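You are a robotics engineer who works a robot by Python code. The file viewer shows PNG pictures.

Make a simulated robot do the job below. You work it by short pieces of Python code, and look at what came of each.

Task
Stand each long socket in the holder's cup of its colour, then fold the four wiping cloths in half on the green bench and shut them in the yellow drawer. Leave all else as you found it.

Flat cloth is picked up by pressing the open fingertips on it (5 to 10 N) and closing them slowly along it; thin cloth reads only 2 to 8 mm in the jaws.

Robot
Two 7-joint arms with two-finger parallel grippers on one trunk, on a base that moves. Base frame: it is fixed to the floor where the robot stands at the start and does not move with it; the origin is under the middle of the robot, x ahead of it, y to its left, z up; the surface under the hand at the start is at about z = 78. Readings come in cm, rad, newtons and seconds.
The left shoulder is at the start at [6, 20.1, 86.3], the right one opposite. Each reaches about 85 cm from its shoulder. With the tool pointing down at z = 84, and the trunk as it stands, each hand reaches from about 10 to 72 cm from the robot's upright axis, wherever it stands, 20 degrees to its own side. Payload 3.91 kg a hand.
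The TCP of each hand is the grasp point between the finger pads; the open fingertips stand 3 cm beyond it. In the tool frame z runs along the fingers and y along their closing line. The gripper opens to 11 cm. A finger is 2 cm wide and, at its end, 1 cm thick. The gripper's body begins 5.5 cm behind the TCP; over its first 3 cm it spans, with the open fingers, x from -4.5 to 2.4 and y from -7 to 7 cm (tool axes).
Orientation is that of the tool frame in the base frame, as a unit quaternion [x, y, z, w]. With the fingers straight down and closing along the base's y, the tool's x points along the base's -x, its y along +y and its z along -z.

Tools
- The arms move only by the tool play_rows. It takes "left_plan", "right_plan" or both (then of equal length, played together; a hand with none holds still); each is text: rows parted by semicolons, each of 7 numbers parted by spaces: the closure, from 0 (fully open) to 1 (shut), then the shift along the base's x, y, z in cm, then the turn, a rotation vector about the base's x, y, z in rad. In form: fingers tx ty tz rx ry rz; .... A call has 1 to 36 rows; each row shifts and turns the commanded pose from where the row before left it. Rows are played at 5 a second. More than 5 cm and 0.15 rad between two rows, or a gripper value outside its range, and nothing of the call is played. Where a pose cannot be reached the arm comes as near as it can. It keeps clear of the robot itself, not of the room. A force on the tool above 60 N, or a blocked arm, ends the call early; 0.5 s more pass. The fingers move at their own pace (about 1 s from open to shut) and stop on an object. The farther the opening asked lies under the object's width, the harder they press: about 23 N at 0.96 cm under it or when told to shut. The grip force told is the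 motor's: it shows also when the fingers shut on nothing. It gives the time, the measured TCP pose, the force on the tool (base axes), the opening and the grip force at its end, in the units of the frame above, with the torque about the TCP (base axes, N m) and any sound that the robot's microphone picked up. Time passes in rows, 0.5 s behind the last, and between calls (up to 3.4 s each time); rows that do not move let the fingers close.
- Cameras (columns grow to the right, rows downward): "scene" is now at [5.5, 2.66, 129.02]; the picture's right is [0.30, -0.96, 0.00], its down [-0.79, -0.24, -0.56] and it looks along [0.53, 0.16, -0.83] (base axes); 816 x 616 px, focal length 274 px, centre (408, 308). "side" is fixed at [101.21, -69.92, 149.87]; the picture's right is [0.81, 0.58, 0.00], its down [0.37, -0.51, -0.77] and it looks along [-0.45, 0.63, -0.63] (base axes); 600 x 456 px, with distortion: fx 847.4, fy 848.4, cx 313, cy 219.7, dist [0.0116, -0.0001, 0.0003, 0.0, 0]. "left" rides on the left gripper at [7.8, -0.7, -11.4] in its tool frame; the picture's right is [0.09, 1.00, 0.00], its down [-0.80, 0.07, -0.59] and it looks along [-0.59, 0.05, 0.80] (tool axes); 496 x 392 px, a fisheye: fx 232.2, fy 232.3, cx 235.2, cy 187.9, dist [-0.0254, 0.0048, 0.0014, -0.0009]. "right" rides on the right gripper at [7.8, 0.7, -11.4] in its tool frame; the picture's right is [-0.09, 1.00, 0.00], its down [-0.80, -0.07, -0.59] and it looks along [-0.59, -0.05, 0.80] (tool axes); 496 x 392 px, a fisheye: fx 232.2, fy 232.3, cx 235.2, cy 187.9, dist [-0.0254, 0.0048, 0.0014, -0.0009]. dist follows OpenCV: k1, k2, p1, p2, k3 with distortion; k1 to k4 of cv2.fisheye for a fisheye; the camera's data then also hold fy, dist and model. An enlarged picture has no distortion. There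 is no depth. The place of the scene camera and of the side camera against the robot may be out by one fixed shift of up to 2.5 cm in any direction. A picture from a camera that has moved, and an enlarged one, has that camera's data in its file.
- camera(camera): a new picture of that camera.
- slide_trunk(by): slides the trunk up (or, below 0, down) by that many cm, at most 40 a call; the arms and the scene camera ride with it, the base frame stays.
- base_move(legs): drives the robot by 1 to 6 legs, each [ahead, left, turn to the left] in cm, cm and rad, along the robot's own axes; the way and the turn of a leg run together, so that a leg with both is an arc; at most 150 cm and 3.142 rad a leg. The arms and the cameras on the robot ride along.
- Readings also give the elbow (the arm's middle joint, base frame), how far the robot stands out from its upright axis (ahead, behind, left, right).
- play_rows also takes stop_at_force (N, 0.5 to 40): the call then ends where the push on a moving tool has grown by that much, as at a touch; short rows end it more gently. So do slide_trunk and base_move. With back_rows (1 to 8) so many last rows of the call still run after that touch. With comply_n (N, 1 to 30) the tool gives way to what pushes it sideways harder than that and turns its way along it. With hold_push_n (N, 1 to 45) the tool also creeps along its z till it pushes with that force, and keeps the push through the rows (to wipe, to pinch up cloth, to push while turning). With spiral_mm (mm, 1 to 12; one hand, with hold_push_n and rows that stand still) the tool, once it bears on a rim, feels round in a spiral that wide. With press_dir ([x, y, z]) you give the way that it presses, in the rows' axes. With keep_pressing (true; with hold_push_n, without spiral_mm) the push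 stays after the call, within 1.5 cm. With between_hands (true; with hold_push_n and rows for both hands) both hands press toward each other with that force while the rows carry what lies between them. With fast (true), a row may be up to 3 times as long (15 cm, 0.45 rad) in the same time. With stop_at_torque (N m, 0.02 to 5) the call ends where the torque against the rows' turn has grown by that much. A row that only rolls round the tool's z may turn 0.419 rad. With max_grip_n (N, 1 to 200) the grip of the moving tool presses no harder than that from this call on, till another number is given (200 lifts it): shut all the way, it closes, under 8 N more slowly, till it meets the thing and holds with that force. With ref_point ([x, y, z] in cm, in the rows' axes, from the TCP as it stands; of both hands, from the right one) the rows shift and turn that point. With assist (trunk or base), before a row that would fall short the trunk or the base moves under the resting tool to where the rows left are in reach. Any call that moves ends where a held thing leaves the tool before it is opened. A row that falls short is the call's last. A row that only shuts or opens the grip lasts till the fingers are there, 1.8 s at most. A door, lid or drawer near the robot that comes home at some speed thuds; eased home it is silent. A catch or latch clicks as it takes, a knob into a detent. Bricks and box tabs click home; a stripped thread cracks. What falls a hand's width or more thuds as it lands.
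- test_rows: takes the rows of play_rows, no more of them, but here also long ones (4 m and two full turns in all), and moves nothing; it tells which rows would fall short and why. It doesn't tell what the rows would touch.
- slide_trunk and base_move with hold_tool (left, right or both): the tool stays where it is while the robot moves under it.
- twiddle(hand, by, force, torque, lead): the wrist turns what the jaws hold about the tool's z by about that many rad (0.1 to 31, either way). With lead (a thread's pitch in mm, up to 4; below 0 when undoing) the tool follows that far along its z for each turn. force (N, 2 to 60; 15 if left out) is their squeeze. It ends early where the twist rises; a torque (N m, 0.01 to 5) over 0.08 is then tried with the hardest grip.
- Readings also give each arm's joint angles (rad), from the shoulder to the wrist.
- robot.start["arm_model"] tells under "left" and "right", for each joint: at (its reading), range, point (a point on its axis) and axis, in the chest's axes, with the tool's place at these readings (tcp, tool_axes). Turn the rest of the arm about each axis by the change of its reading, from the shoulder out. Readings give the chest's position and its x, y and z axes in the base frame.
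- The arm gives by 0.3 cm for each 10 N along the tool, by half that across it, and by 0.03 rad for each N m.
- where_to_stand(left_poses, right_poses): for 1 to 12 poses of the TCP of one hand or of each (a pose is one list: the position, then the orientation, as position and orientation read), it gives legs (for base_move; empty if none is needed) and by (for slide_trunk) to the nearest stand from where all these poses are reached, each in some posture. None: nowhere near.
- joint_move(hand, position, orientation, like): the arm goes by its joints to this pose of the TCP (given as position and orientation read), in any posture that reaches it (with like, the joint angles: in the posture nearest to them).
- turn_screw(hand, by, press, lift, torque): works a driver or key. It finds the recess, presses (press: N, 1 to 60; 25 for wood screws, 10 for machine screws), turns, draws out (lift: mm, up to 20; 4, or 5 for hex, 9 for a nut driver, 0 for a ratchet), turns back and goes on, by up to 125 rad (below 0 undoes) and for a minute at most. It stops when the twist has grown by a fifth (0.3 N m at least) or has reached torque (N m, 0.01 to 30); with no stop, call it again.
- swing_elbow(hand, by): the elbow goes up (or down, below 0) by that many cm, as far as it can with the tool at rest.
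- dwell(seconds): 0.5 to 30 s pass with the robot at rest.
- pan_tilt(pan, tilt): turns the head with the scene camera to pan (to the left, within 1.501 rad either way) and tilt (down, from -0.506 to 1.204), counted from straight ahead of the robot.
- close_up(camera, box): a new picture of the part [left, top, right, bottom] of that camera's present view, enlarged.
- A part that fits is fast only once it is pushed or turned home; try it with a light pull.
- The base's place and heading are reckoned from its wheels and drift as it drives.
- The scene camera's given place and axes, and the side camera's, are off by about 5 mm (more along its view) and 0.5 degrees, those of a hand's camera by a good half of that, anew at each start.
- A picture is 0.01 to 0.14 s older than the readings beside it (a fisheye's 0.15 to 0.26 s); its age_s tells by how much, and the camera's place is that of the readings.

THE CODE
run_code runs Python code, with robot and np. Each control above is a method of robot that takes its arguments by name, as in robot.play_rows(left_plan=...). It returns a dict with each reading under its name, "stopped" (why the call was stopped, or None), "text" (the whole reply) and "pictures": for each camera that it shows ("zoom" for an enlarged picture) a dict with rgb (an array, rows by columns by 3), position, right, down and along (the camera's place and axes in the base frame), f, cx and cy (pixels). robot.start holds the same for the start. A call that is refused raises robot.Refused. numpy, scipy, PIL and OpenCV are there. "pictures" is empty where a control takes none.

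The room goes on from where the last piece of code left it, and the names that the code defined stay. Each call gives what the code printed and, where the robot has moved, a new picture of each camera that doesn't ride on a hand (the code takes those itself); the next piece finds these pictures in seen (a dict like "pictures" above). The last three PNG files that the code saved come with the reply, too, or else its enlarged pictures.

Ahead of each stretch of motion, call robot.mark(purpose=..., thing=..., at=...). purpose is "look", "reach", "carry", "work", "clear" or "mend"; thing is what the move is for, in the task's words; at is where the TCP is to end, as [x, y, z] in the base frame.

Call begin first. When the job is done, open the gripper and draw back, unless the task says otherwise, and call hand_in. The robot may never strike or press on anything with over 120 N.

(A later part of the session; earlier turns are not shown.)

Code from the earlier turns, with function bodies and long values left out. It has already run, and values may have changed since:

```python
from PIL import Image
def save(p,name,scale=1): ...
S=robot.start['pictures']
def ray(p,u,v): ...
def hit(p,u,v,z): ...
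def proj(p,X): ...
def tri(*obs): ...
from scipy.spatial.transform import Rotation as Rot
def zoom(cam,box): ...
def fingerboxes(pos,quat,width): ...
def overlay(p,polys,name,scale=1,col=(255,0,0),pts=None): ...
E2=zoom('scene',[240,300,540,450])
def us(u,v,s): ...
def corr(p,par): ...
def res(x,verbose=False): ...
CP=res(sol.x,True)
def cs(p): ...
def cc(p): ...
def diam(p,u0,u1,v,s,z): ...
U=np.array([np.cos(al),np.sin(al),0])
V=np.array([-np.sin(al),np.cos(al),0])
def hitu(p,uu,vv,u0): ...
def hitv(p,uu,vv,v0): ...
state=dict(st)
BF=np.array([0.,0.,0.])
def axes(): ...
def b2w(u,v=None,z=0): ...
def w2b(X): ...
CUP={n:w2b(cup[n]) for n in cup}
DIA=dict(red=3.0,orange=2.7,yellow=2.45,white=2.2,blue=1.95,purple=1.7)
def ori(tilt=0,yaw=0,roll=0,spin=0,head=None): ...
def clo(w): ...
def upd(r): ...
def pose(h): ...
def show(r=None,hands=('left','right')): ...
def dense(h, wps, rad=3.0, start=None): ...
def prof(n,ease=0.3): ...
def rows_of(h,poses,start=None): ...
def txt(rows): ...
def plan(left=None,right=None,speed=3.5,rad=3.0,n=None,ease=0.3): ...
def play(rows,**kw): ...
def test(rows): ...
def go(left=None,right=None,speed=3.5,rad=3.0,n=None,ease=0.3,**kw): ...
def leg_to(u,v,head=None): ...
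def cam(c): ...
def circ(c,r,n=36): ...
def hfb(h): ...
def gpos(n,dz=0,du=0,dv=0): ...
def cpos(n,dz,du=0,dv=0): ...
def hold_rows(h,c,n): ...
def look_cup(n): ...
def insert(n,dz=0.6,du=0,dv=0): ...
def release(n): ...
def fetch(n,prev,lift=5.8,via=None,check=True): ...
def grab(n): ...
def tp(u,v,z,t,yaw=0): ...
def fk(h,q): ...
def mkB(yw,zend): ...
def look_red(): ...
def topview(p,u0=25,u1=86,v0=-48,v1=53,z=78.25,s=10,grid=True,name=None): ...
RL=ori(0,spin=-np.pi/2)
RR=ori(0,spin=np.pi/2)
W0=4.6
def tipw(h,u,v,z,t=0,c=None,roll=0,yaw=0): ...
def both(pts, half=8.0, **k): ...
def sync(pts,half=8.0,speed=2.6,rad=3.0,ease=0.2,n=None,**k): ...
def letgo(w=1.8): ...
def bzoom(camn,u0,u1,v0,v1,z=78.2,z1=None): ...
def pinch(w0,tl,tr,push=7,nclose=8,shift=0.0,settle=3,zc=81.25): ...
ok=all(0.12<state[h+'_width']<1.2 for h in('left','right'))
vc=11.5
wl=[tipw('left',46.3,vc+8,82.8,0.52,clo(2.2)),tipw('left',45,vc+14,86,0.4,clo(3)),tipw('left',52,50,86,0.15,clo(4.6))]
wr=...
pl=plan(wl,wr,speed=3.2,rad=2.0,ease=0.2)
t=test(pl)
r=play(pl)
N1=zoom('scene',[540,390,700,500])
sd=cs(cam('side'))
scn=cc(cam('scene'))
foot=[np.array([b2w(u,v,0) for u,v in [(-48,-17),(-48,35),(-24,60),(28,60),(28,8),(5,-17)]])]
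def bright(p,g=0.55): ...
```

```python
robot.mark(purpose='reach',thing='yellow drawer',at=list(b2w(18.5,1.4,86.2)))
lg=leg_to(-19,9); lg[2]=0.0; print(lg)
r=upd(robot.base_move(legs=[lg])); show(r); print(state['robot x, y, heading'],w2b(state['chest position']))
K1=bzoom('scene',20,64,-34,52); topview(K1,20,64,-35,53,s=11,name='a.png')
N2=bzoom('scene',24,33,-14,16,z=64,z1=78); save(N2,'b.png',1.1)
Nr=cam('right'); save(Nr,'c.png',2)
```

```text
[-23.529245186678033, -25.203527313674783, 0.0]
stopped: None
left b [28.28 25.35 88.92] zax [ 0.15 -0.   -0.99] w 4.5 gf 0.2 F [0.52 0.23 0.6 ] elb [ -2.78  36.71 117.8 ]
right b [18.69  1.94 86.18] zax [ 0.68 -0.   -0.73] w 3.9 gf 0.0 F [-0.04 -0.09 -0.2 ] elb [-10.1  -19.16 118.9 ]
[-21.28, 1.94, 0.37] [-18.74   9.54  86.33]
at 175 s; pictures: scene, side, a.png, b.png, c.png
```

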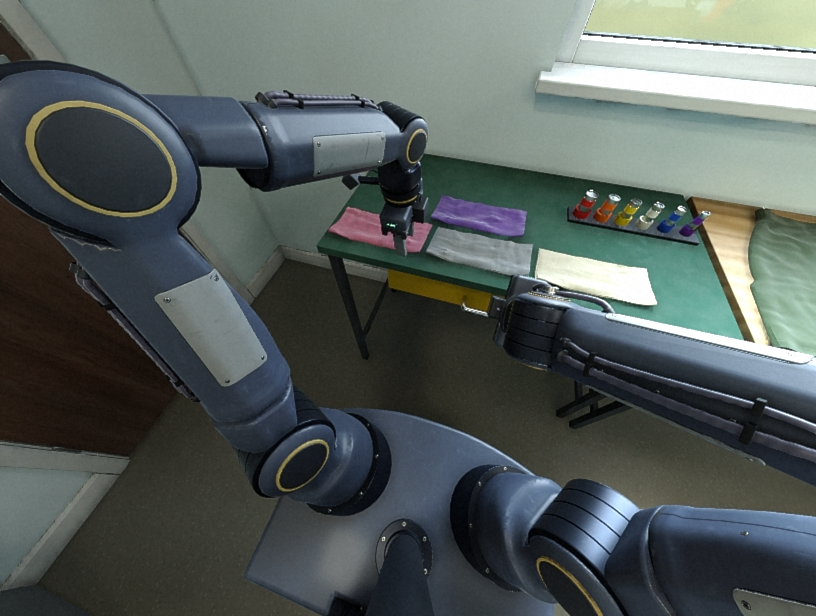

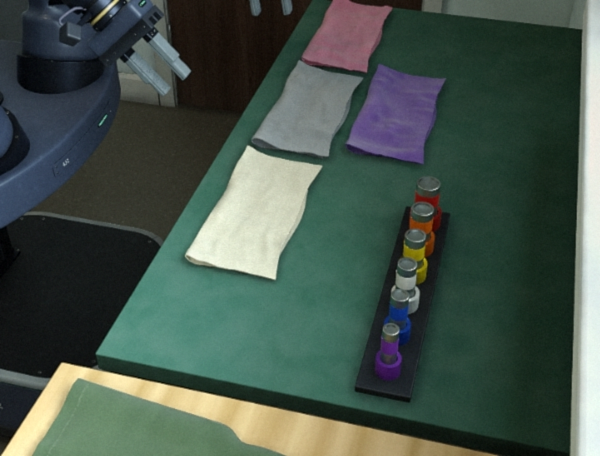

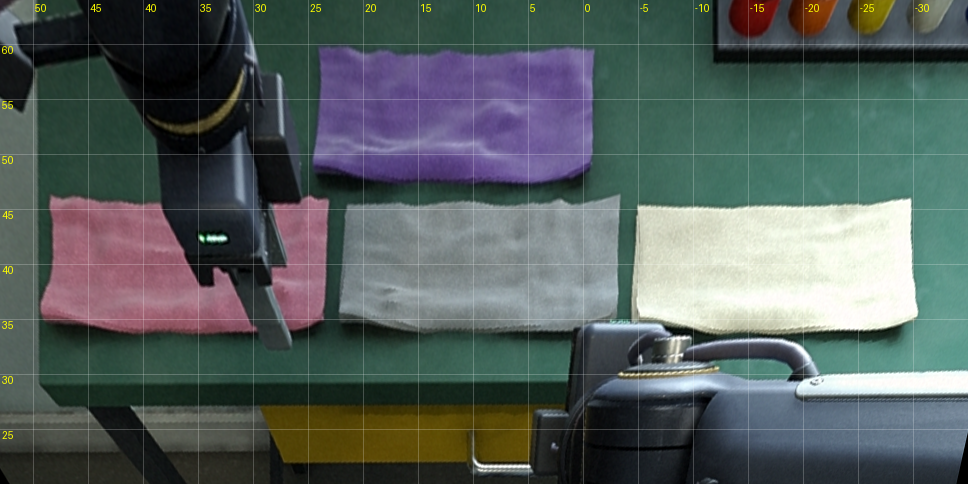

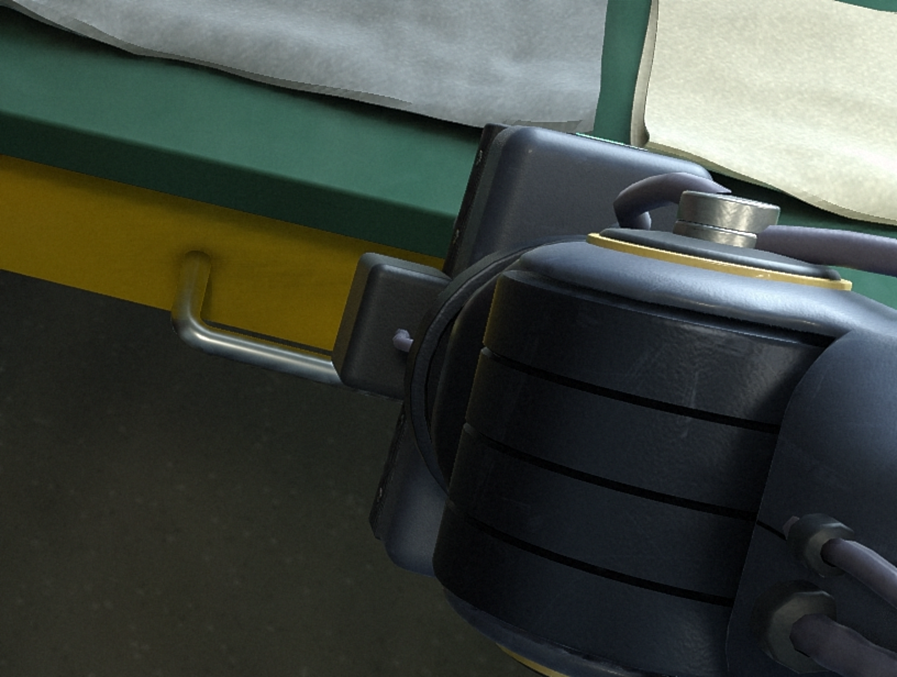

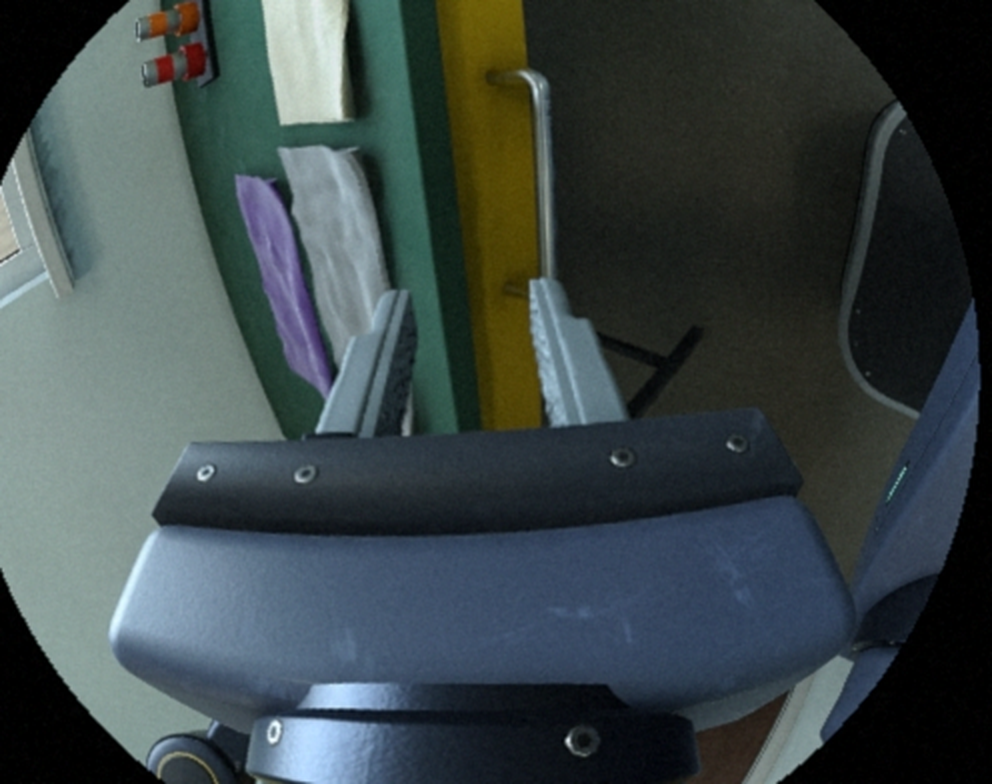

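```python
def t3(*o):
    X,e=tri(*o); return w2b(X),np.round(e,2)
print('L post root',t3((N2,*us(196,262,1.1)),(cc(N1),*us(135,178,1.1)),(cc(E2),*us(386,324,1.2)),(Nr,*us(508,290,2))))
print('L post root',t3((N2,*us(196,262,1.1)),(cc(N1),*us(135,178,1.1))))
print('R post root',t3((cc(N1),*us(622,325,1.1)),(cc(E2),*us(616,310,1.2)),(Nr,*us(492,77,2))))
# bar as a line along v: intersect planes in the u-z plane
def uz_line(p,a,b):
    o,d=ray(p,a,b); o=w2b(o); A_,B_=axes(); d=np.array([d@A_,d[2]]); n=np.array([-d[1],d[0]]); n/=np.linalg.norm(n); return n,n@o[[0,2]]
def uz(*obs):
    L=[uz_line(*o) for o in obs]; A_=np.array([l[0] for l in L]); b_=np.array([l[1] for l in L]); x=np.linalg.lstsq(A_,b_,rcond=None)[0]; return x,A_@x-b_
print('bar',uz((N2,*us(290,360,1.1)),(cc(N1),*us(390,373,1.1)),(cc(E2),*us(500,367,1.2)),(Nr,*us(545,180,2))))
print('front lower edge',uz((N2,*us(100,294,1.1)),(cc(N1),*us(390,287,1.1)),(cc(E2),*us(500,336,1.2)),(Nr,*us(531,150,2))))
print('bench lower edge',uz((N2,*us(100,179,1.1)),(cc(N1),*us(390,238,1.1)),(cc(E2),*us(500,303,1.2)),(Nr,*us(453,150,2))))
G1=zoom('side',[100,0,300,150]); overlay(cs(G1),hfb('left')+hfb('right'),'a.png',1.5)
Gs=bzoom('scene',58,65,-45,-12,z=78,z1=86)
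overlay(Gs,[circ(b2w(*CUP[n][:2],85.26),DIA[n]/2) for n in CUP],'b.png',1.2)
```

```text
L post root (array([31.11,  9.68, 69.48]), array([0.24, 0.05, 0.39, 0.11]))
L post root (array([30.99,  9.9 , 69.8 ]), array([0.02, 0.02]))
R post root (array([31.2 , -6.41, 69.31]), array([0.12, 0.29, 0.22]))
bar (array([27.03, 70.14]), array([ 0.01,  0.08, -0.1 ,  0.01]))
front lower edge (array([31.34, 65.46]), array([ 0.05, -0.08,  0.09, -0.06]))
bench lower edge (array([29.34, 75.56]), array([-0.01, -0.05,  0.06, -0.  ]))
at 175 s; pictures: a.png, b.png
```

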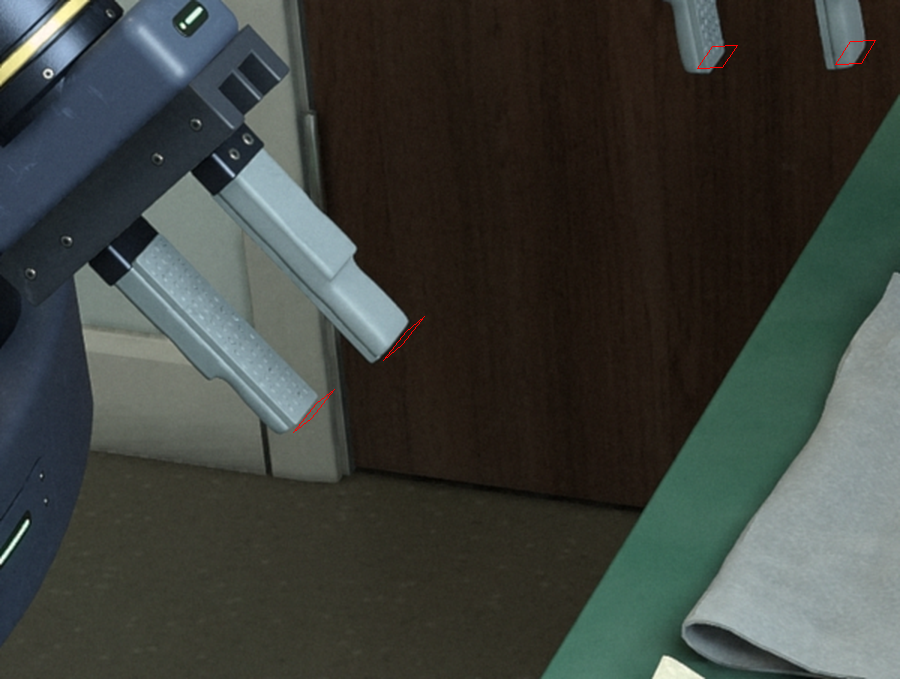

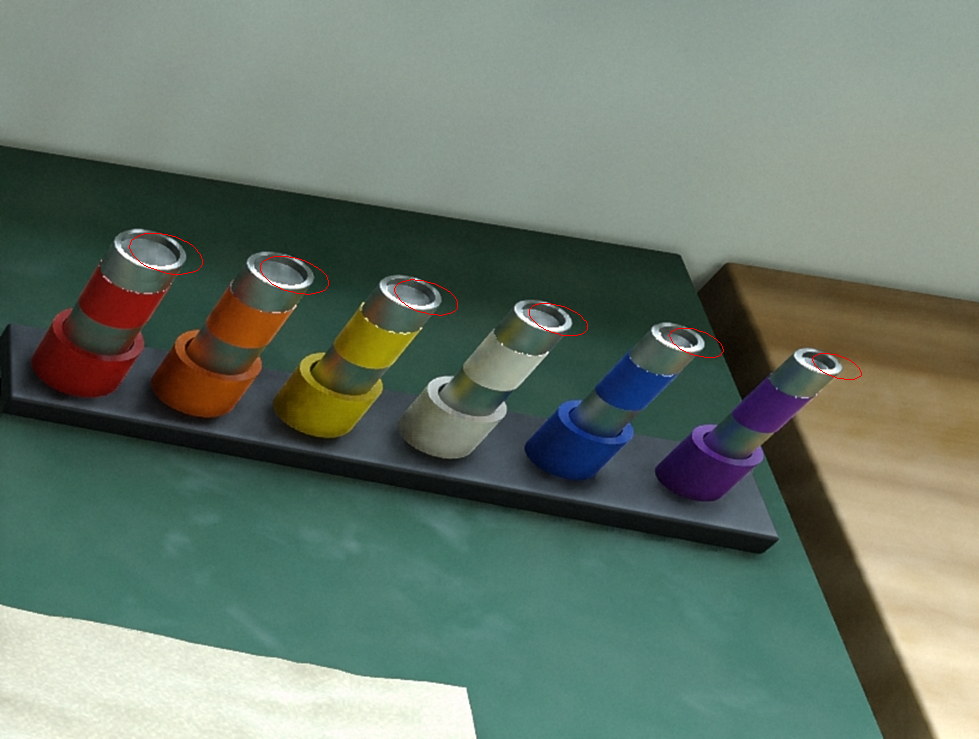

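```python
BF[:]=[0.2,0.25,0.004]
def cs(p):
    q=corr(p,CP['side']); X=q['position']; q['position']=b2w(X@U,X@V,X[2]); R=Rot.from_euler('z',BF[2]).as_matrix()
    for k in('right','down','along'): q[k]=R@q[k]
    return q
RL=ori(0,spin=-np.pi/2); RR=ori(0,spin=np.pi/2)
print('bar now',uz((N2,*us(290,360,1.1)),(Nr,*us(545,180,2))))
BAR=np.array([26.9,2.5,70.15])
def barw(u,t,back=0,c=None,dz=0):
    R=ori(t,spin=np.pi/2); return (b2w(u,BAR[1],BAR[2]+dz)-R.apply([0,0,1.3+back]),R,c)
TB=0.68
wr=[barw(BAR[0],TB,7,clo(4.0)),barw(BAR[0],TB,0)]
pl=plan(right=wr,speed=2.4,rad=3)
f,L=dense('right',[barw(BAR[0]-8,0.6),barw(BAR[0]-16,0.35),barw(BAR[0]-24,0.08)],1,start=(wr[-1][0],wr[-1][1],1))
more=rows_of('right',[f(t*L) for t in np.linspace(0,1,13)[1:]],start=wr[-1][:2])
t=test({'right':pl['right']+more}); print(t)
robot.mark(purpose='reach',thing='yellow drawer',at=list(wr[-1][0]))
r=play(pl); show(r,['right'])
Nr=cam('right'); overlay(Nr,[np.array([b2w(BAR[0],v,BAR[2]) for v in np.linspace(-6.5,9.7,20)])]+hfb('right'),'a.png',2)
```

```text
bar now (array([25.53, 72.  ]), array([0., 0.]))
every row is in reach
stopped: None
right b [26.06  2.49 71.16] zax [ 0.63 -0.   -0.78] w 3.9 gf 0.1 F [-0.06  0.13  0.  ] elb [  4.48  -8.39 115.1 ]
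at 177 s; pictures: scene, side, a.png
```

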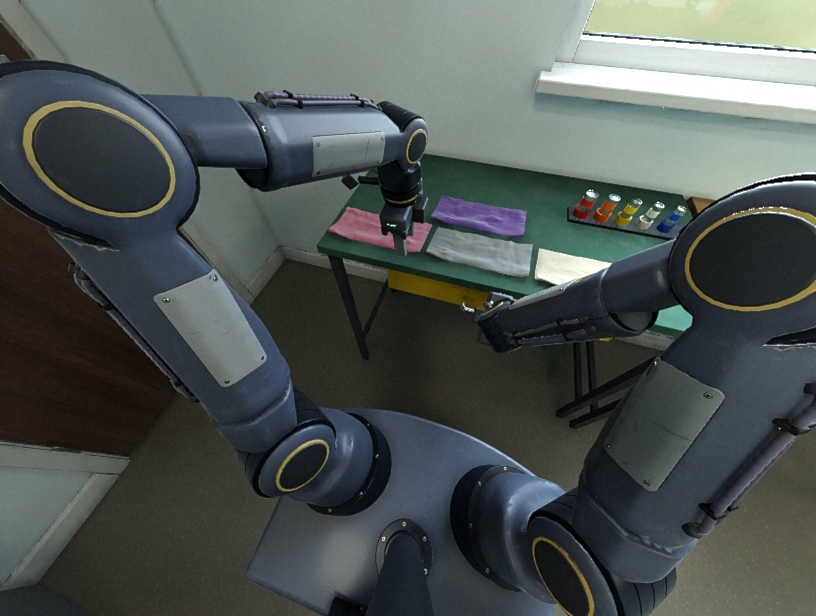

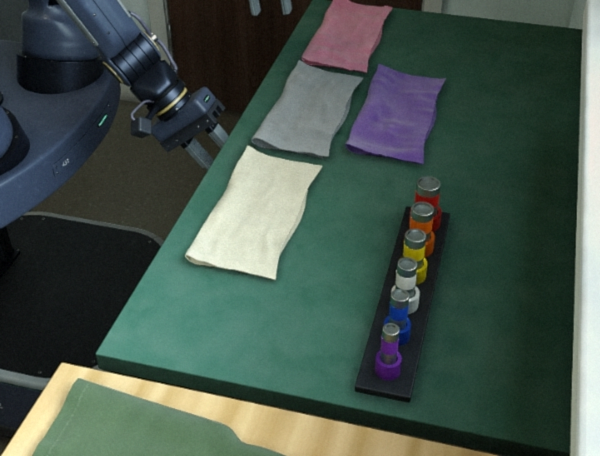

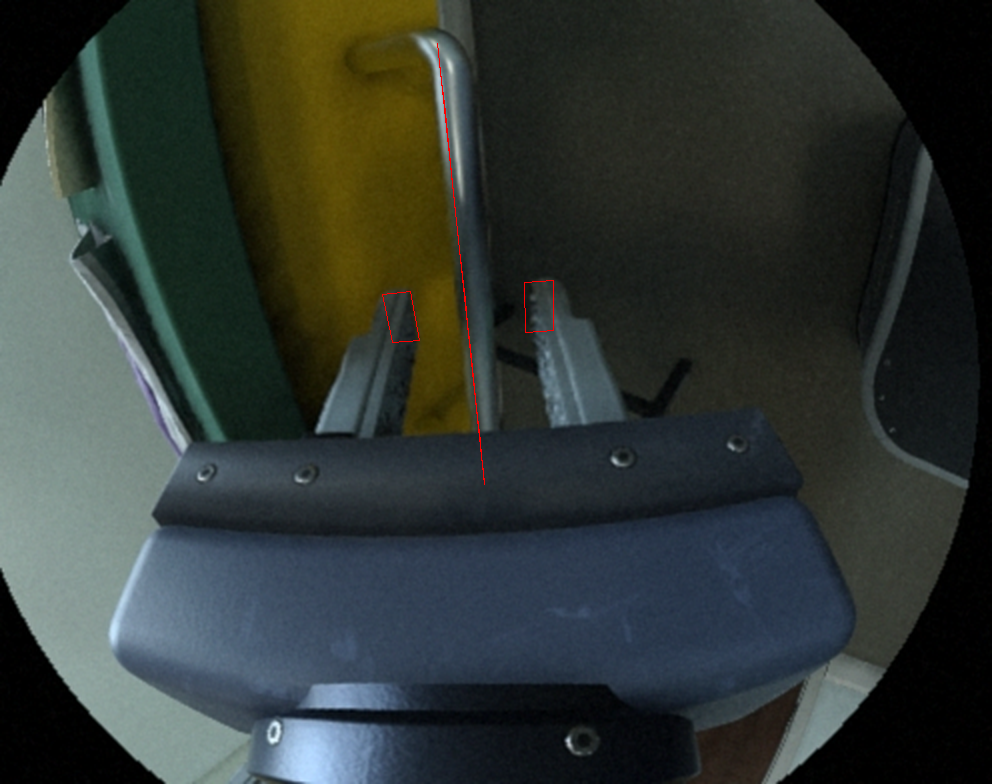

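```python
BAR+=[-0.11,0,-0.09]
robot.mark(purpose='work',thing='yellow drawer',at=list(barw(BAR[0]-23.5,0.1)[0]))
d=barw(BAR[0],TB)[0]-pose('right')[0]
r=play({'right':[[clo(2.5),*d,0,0,0],[1,0,0,0,0,0,0]]}); show(r,['right'])
assert 0.7<state['right_width']<1.6
wr=[barw(BAR[0]-7,0.64,c=1),barw(BAR[0]-15,0.4),barw(BAR[0]-23.5,0.1)]
pl=plan(right=wr,speed=1.7,rad=3,ease=0.3); print(len(pl['right'])); t=test(pl); print(t); assert 'every row' in t
r=play(pl); show(r,['right']); print(r['text'])
P1=bzoom('scene',0,33,-32,34,z=64,z1=78); save(P1,'a.png',1.2)
Nr=cam('right'); save(Nr,'b.png',2); save(cam('left'),'c.png',2)
```

```text
stopped: None
right b [25.98  2.46 71.14] zax [ 0.63 -0.   -0.78] w 1.18 gf 23.2 F [1.62 0.02 1.4 ] elb [  4.48  -8.39 115.1 ]
19
every row is in reach
stopped: None
right b [ 3.36  2.47 71.68] zax [ 0.11  0.   -0.99] w 1.18 gf 22.9 F [ 8.71 -3.26 10.3 ] elb [ -2.38 -14.2  118.3 ]
clock: 182.4
left_position: [17.34, 33.71, 88.96]
left_orientation: [0.563, 0.823, 0.062, 0.044]
left_force: [0.1, 0.1, 0.7]
left_wrist_torque: [-0.02, 0.02, 0.0]
left_width: 4.5
left_grasp_force: 0.0
left_joint angles: [-0.393, 0.33, -0.11, 1.635, -0.374, 1.152, -1.155]
left_elbow: [-15.8, 33.3, 117.8]
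right_position: [2.34, 3.82, 71.68]
right_orientation: [0.824, -0.563, 0.032, -0.047]
right_force: [9.3, 0.1, 10.3]
right_wrist_torque: [-0.02, -0.34, 0.21]
right_width: 1.18
right_grasp_force: 22.9
right_joint angles: [-0.63, 0.401, 0.192, 2.517, -0.812, 0.564, -0.017]
right_elbow: [3.0, -13.8, 118.3]
right joints allow a turn about the tool's z of: [4.538, -3.316]
trunk travel left (down, up): [-30.8, 28.2]
robot x, y, heading: [-21.29, 1.93, 0.37]
stands out: [52.0, 29.0, 34.0, 32.0]
chest position: [-20.9, 2.17, 86.35]
chest axes: [[0.9329, 0.36, -0.0017], [-0.36, 0.9329, -0.0001], [0.0016, 0.0007, 1.0]]
head pan, tilt: [0.3, 0.977]
at 182 s; pictures: scene, side, a.png, b.png, c.png
```

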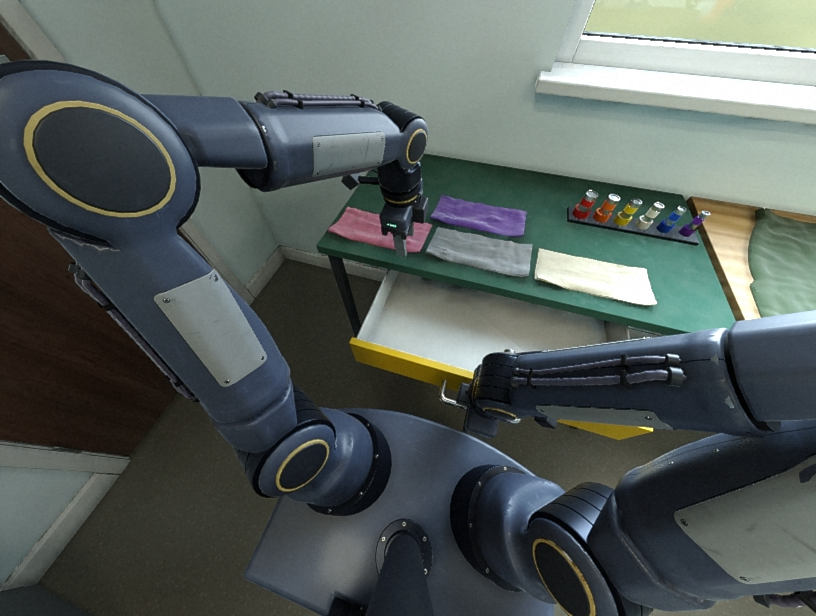

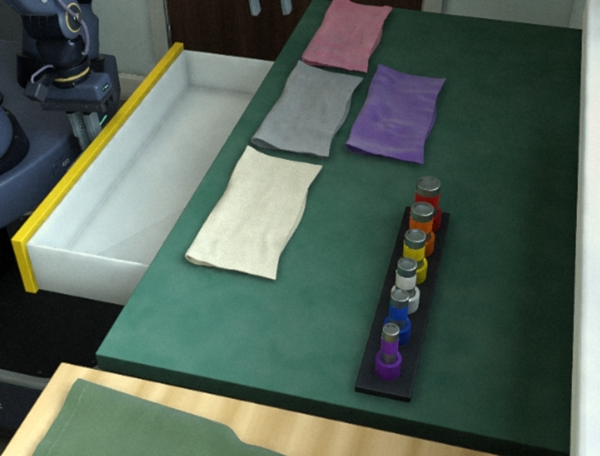

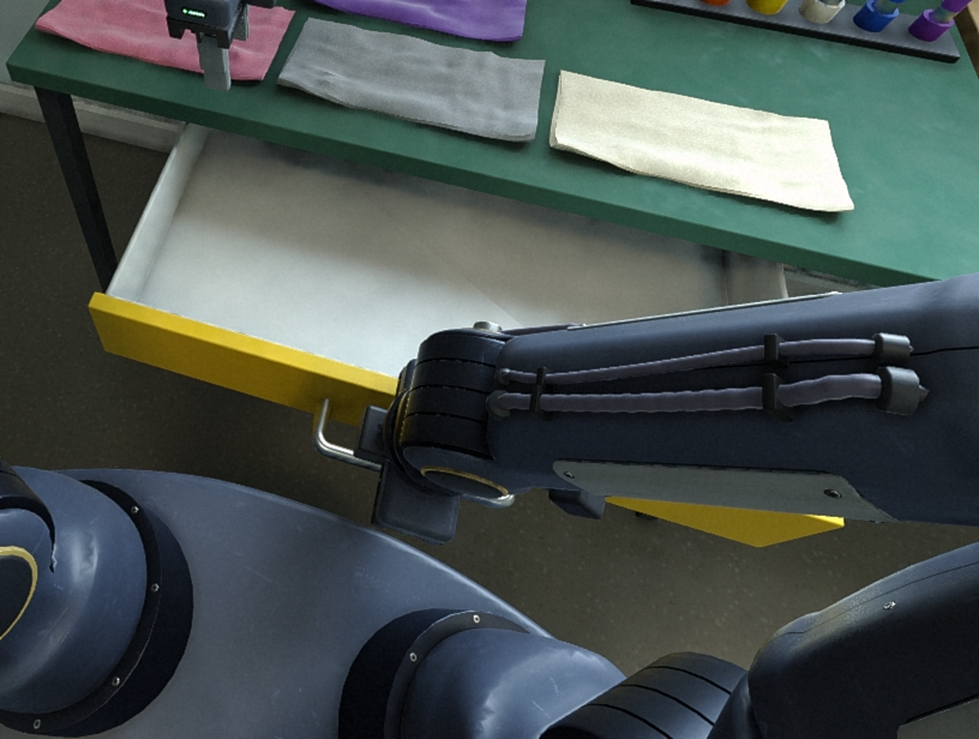

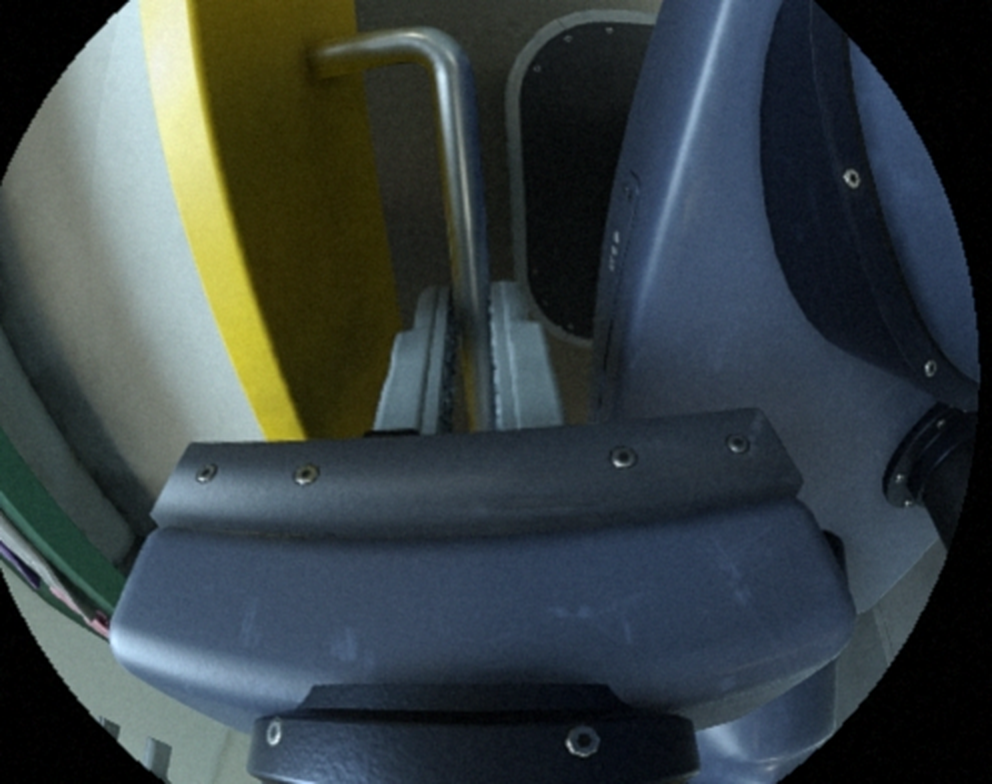

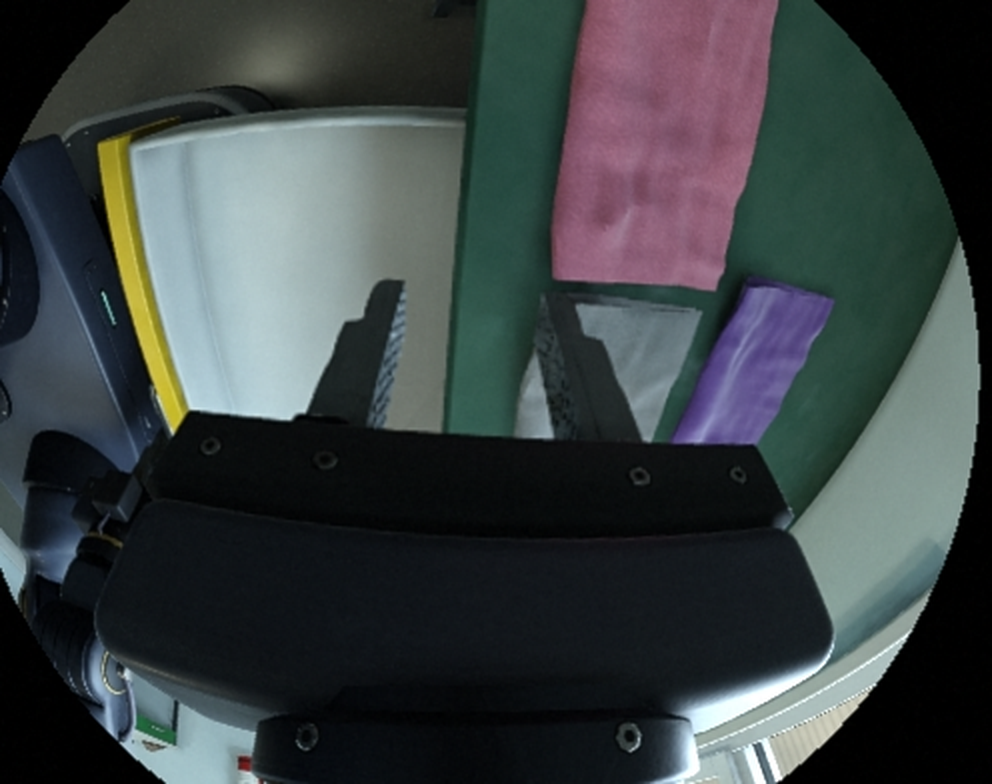

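```python
Q1=cs(zoom('side',[140,25,290,139])); save(Q1,'a.png',1.5)
Q2=cs(zoom('side',[0,200,150,314])); save(Q2,'b.png',1.5)
Q3=cc(zoom('scene',[335,255,465,375])); save(Q3,'c.png',1.1)
```

```text
at 182 s; pictures: a.png, b.png, c.png
```

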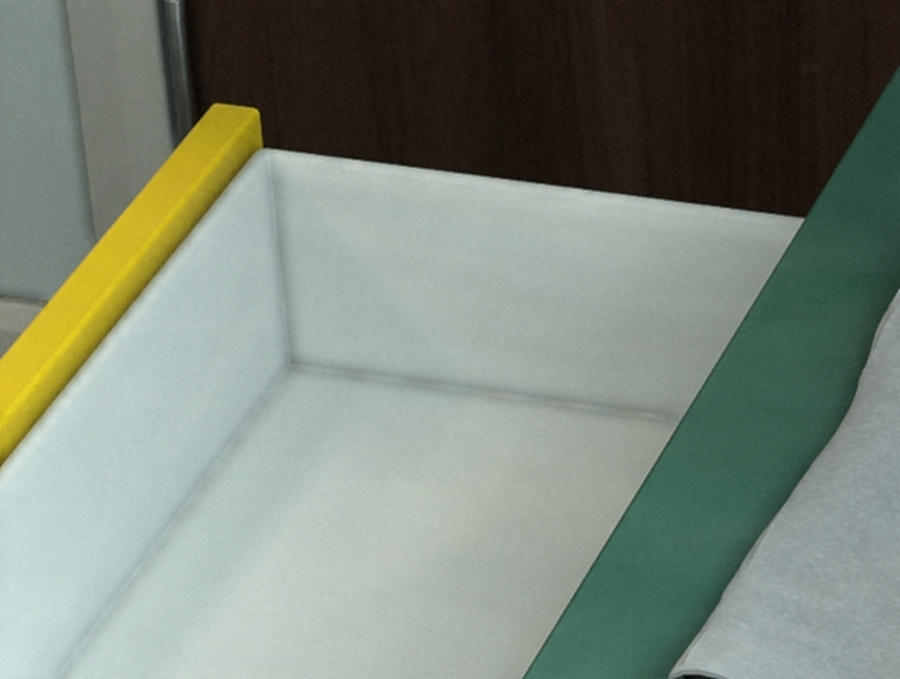

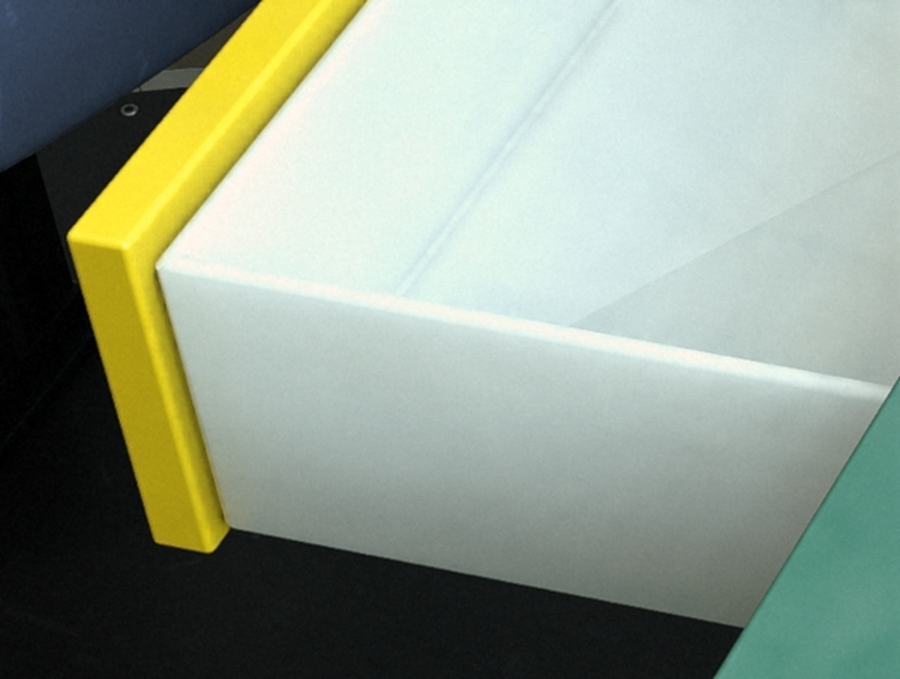

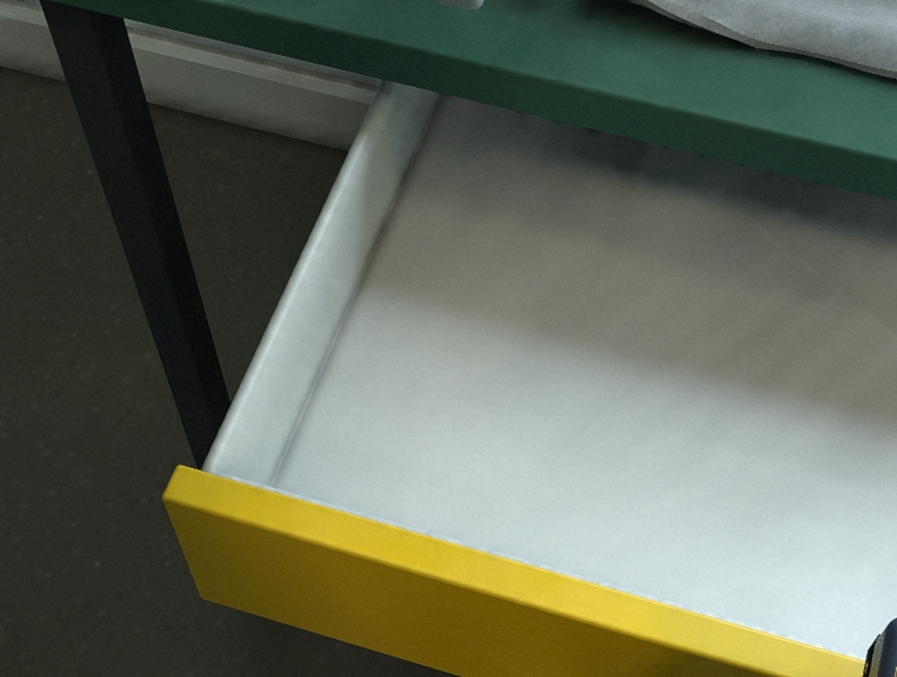

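```python
print('front top outer L',t3((Q1,*us(213,103,1.5)),(Q3,*us(163,498,1.1))))
print('front top inner L',t3((Q1,*us(260,109,1.5)),(Q3,*us(178,466,1.1))))
for u0 in (9.6,9.9,10.2):
    print(u0,'inner corner top/floor',w2b(hitu(Q1,*us(270,155,1.5),u0+BF[0])),w2b(hitu(Q1,*us(293,364,1.5),u0+BF[0])))
def hitb(p,a,b,axis,val):
    o,d=ray(p,a,b); ob=w2b(o); db=w2b(o+d)-ob; return ob+db*(val-ob[axis])/db[axis]
for z in (66,66.5,67): print(z,hitb(Q1,*us(293,364,1.5),2,z),hitb(Q1,*us(660,413,1.5),2,z),hitb(Q3,*us(350,310,1.1),2,z))
for z in (73.5,74,74.5): print(z,hitb(Q1,*us(270,155,1.5),2,z),hitb(Q3,*us(300,272,1.1),2,z),hitb(Q2,*us(180,262,1.5),2,z),hitb(Q2,*us(800,368,1.5),2,z))
print(hitb(Q2,*us(68,238,1.5),2,75.1),hitb(Q2,*us(125,248,1.5),2,75.1))
K1=bzoom('scene',28,64,-34,52); topview(K1,28,64,-35,53,z=78.9,s=12,name='a.png')
K2=bzoom('side',28,64,-34,52); topview(K2,28,64,-35,53,z=78.9,s=12,name='b.png')
```

```text
front top outer L (array([ 7.47, 30.72, 74.85]), array([0.1, 0.1]))
front top inner L (array([ 8.97, 30.8 , 74.77]), array([0.05, 0.05]))
9.6 inner corner top/floor [ 9.72 29.43 73.94] [ 9.72 29.56 66.44]
9.9 inner corner top/floor [10.02 28.77 74.31] [10.02 28.89 66.85]
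10.2 inner corner top/floor [10.31 28.11 74.68] [10.31 28.23 67.26]
66 [ 9.4  30.26 66.  ] [21.81 30.4  66.  ] [22.95 29.7  66.  ]
66.5 [ 9.76 29.46 66.5 ] [22.1 29.6 66.5] [22.65 29.55 66.5 ]
67 [10.12 28.66 67.  ] [22.39 28.79 67.  ] [22.35 29.4  67.  ]
73.5 [ 9.37 30.2  73.5 ] [19.64 30.13 73.5 ] [  9.6  -27.28  73.5 ] [ 24.76 -26.99  73.5 ]
74 [ 9.77 29.32 74.  ] [19.33 29.95 74.  ] [ 10.   -27.78  74.  ] [ 25.06 -27.49  74.  ]
74.5 [10.17 28.44 74.5 ] [19.02 29.78 74.5 ] [ 10.4  -28.28  74.5 ] [ 25.35 -27.99  74.5 ]
[  8.03 -28.79  75.1 ] [  9.44 -28.77  75.1 ]
at 182 s; pictures: a.png, b.png
```

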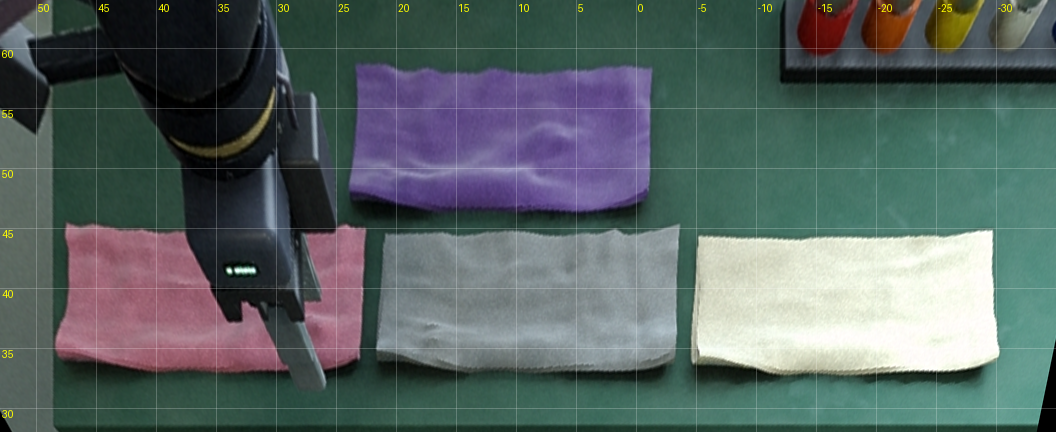

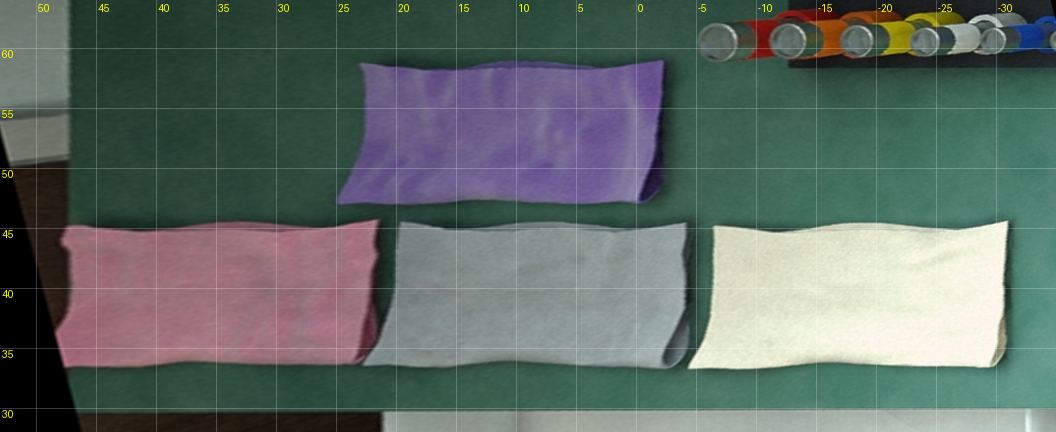

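```python
WF=3.4; TP=0.04
def foldc(nose): return nose-1.05+WF/2
uc=foldc(33.55); vc=9.0
robot.mark(purpose='clear',thing='yellow drawer',at=list(b2w(4,2.3,81)))
r=play(hold_rows('right',clo(3.0),1)); show(r,['right'])
wr=[tipw('right',3.6,2.4,78,0.08,clo(3.0)),tipw('right',20,1.5,84.5,0.05,clo(WF)),tipw('right',uc,vc-8,84,TP),tipw('right',uc,vc-8,80.3,TP)]
wl=[tipw('left',uc,vc+9,85,TP,clo(WF)),tipw('left',uc,vc+8,80.3,TP)]
pl=plan(wl,wr,speed=3.3,rad=3,ease=0.25); t=test(pl); print(t); assert 'every row' in t
robot.mark(purpose='reach',thing='grey wiping cloth',at=list(wr[-1][0]))
r=play(pl); show(r)
def handpics(box=[160,70,320,200]):
    a=zoom('right',box); b=zoom('left',box); Image.fromarray(np.hstack([a['rgb'],b['rgb']])).save('a.png'); return a,b
def sidepic(u,v,z,name='b.png',w=75,h=57):
    c=proj(cs(S['side']),b2w(u,v,z))[0]; c=np.clip(c,[w,h],[600-w,456-h]); p=cs(zoom('side',[int(c[0]-w),int(c[1]-h),int(c[0]+w),int(c[1]+h)])); save(p,name,1.5); return p
ha,hb=handpics(); sidepic(36,1,80)
```

```text
stopped: None
right b [ 3.38  2.43 71.7 ] zax [ 0.11 -0.   -0.99] w 2.98 gf 0.1 F [ 0.06 -0.13  0.  ] elb [ -2.42 -14.3  118.3 ]
every row is in reach
stopped: None
left b [34.07 17.   83.26] zax [ 0.04  0.   -1.  ] w 3.35 gf 0.0 F [0.  0.  0.5] elb [  6.6   30.36 113.8 ]
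right b [33.85  1.01 82.81] zax [ 0.03  0.   -1.  ] w 3.27 gf 0.0 F [-0.07 -0.19  0.  ] elb [  7.84 -14.94 112.6 ]
at 188 s; pictures: scene, side, a.png, b.png
```

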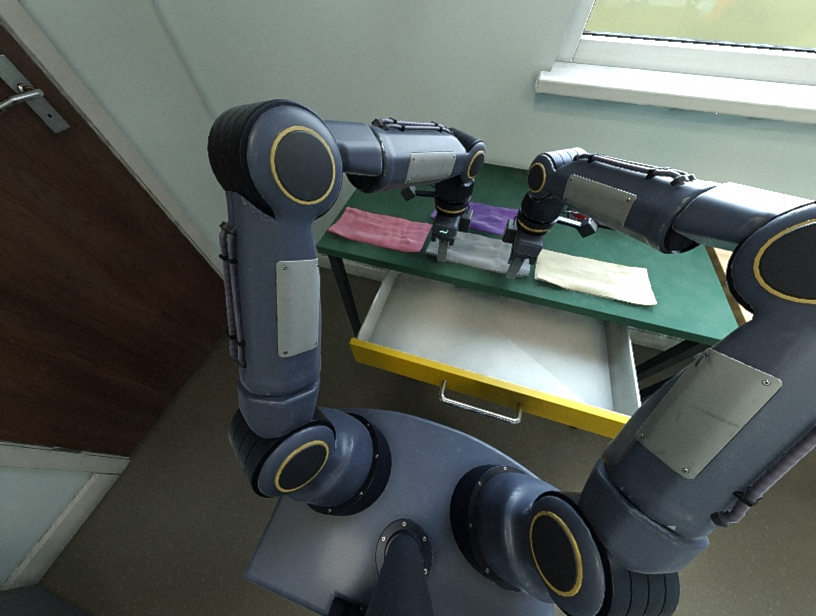

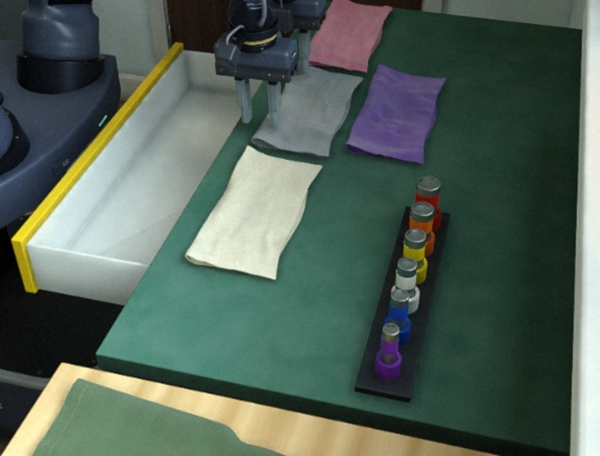

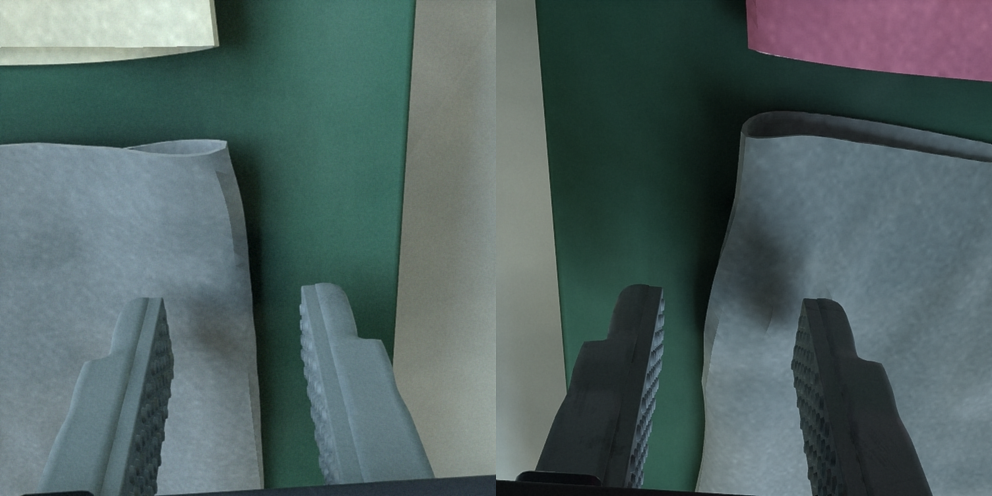

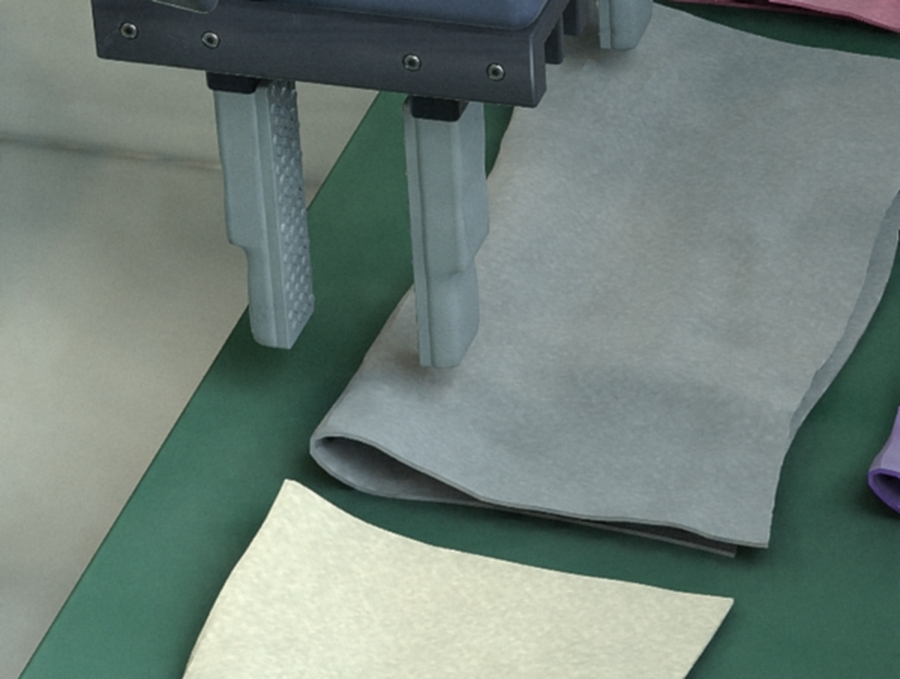

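```python
def scoop(ul,ur,vc,tilt=TP,push=5,half=8.0,settle=3):
    rows={}
    for h,u,v in(('left',ul,vc+half),('right',ur,vc-half)):
        P,Rt,_=tipw(h,u,v,78.32,tilt); p,R=pose(h); d=P-p; rv=(Rt*R.inv()).as_rotvec()
        rr=[[clo(WF),*(d*k),*(rv*k)] for k in(0.4,0.35,0.25)]+[[clo(WF),0,0,0,0,0,0]]*settle
        ws=[2.98,2.56,2.14,1.72,1.3,0,0,0,0]; sh=[0.02,0.2,0.21,0.21,0.21,0.25,0.35,0.1,0]
        rr+=[[clo(w),*(axes()[0]*s),0,0,0] for w,s in zip(ws,sh)]+[[1,0,0,0,0,0,0]]
        rows[h]=rr
    r=play(rows,hold_push_n=push); show(r); return r
robot.mark(purpose='reach',thing='grey wiping cloth',at=list(b2w(uc+1.5,1,81.2)))
r=scoop(uc,uc,vc)
ha,hb=handpics(); sidepic(36,1,80)
```

```text
stopped: None
left b [35.56 16.96 81.28] zax [ 0.04 -0.01 -1.  ] w 0.25 gf 7.3 F [-3.55 -1.42  5.7 ] elb [  8.26  29.93 112.6 ]
right b [35.74  1.33 81.72] zax [ 0.05  0.01 -1.  ] w 0.23 gf 23.7 F [1.11 3.43 9.7 ] elb [  9.23 -14.4  111.6 ]
at 192 s; pictures: scene, side, a.png, b.png
```

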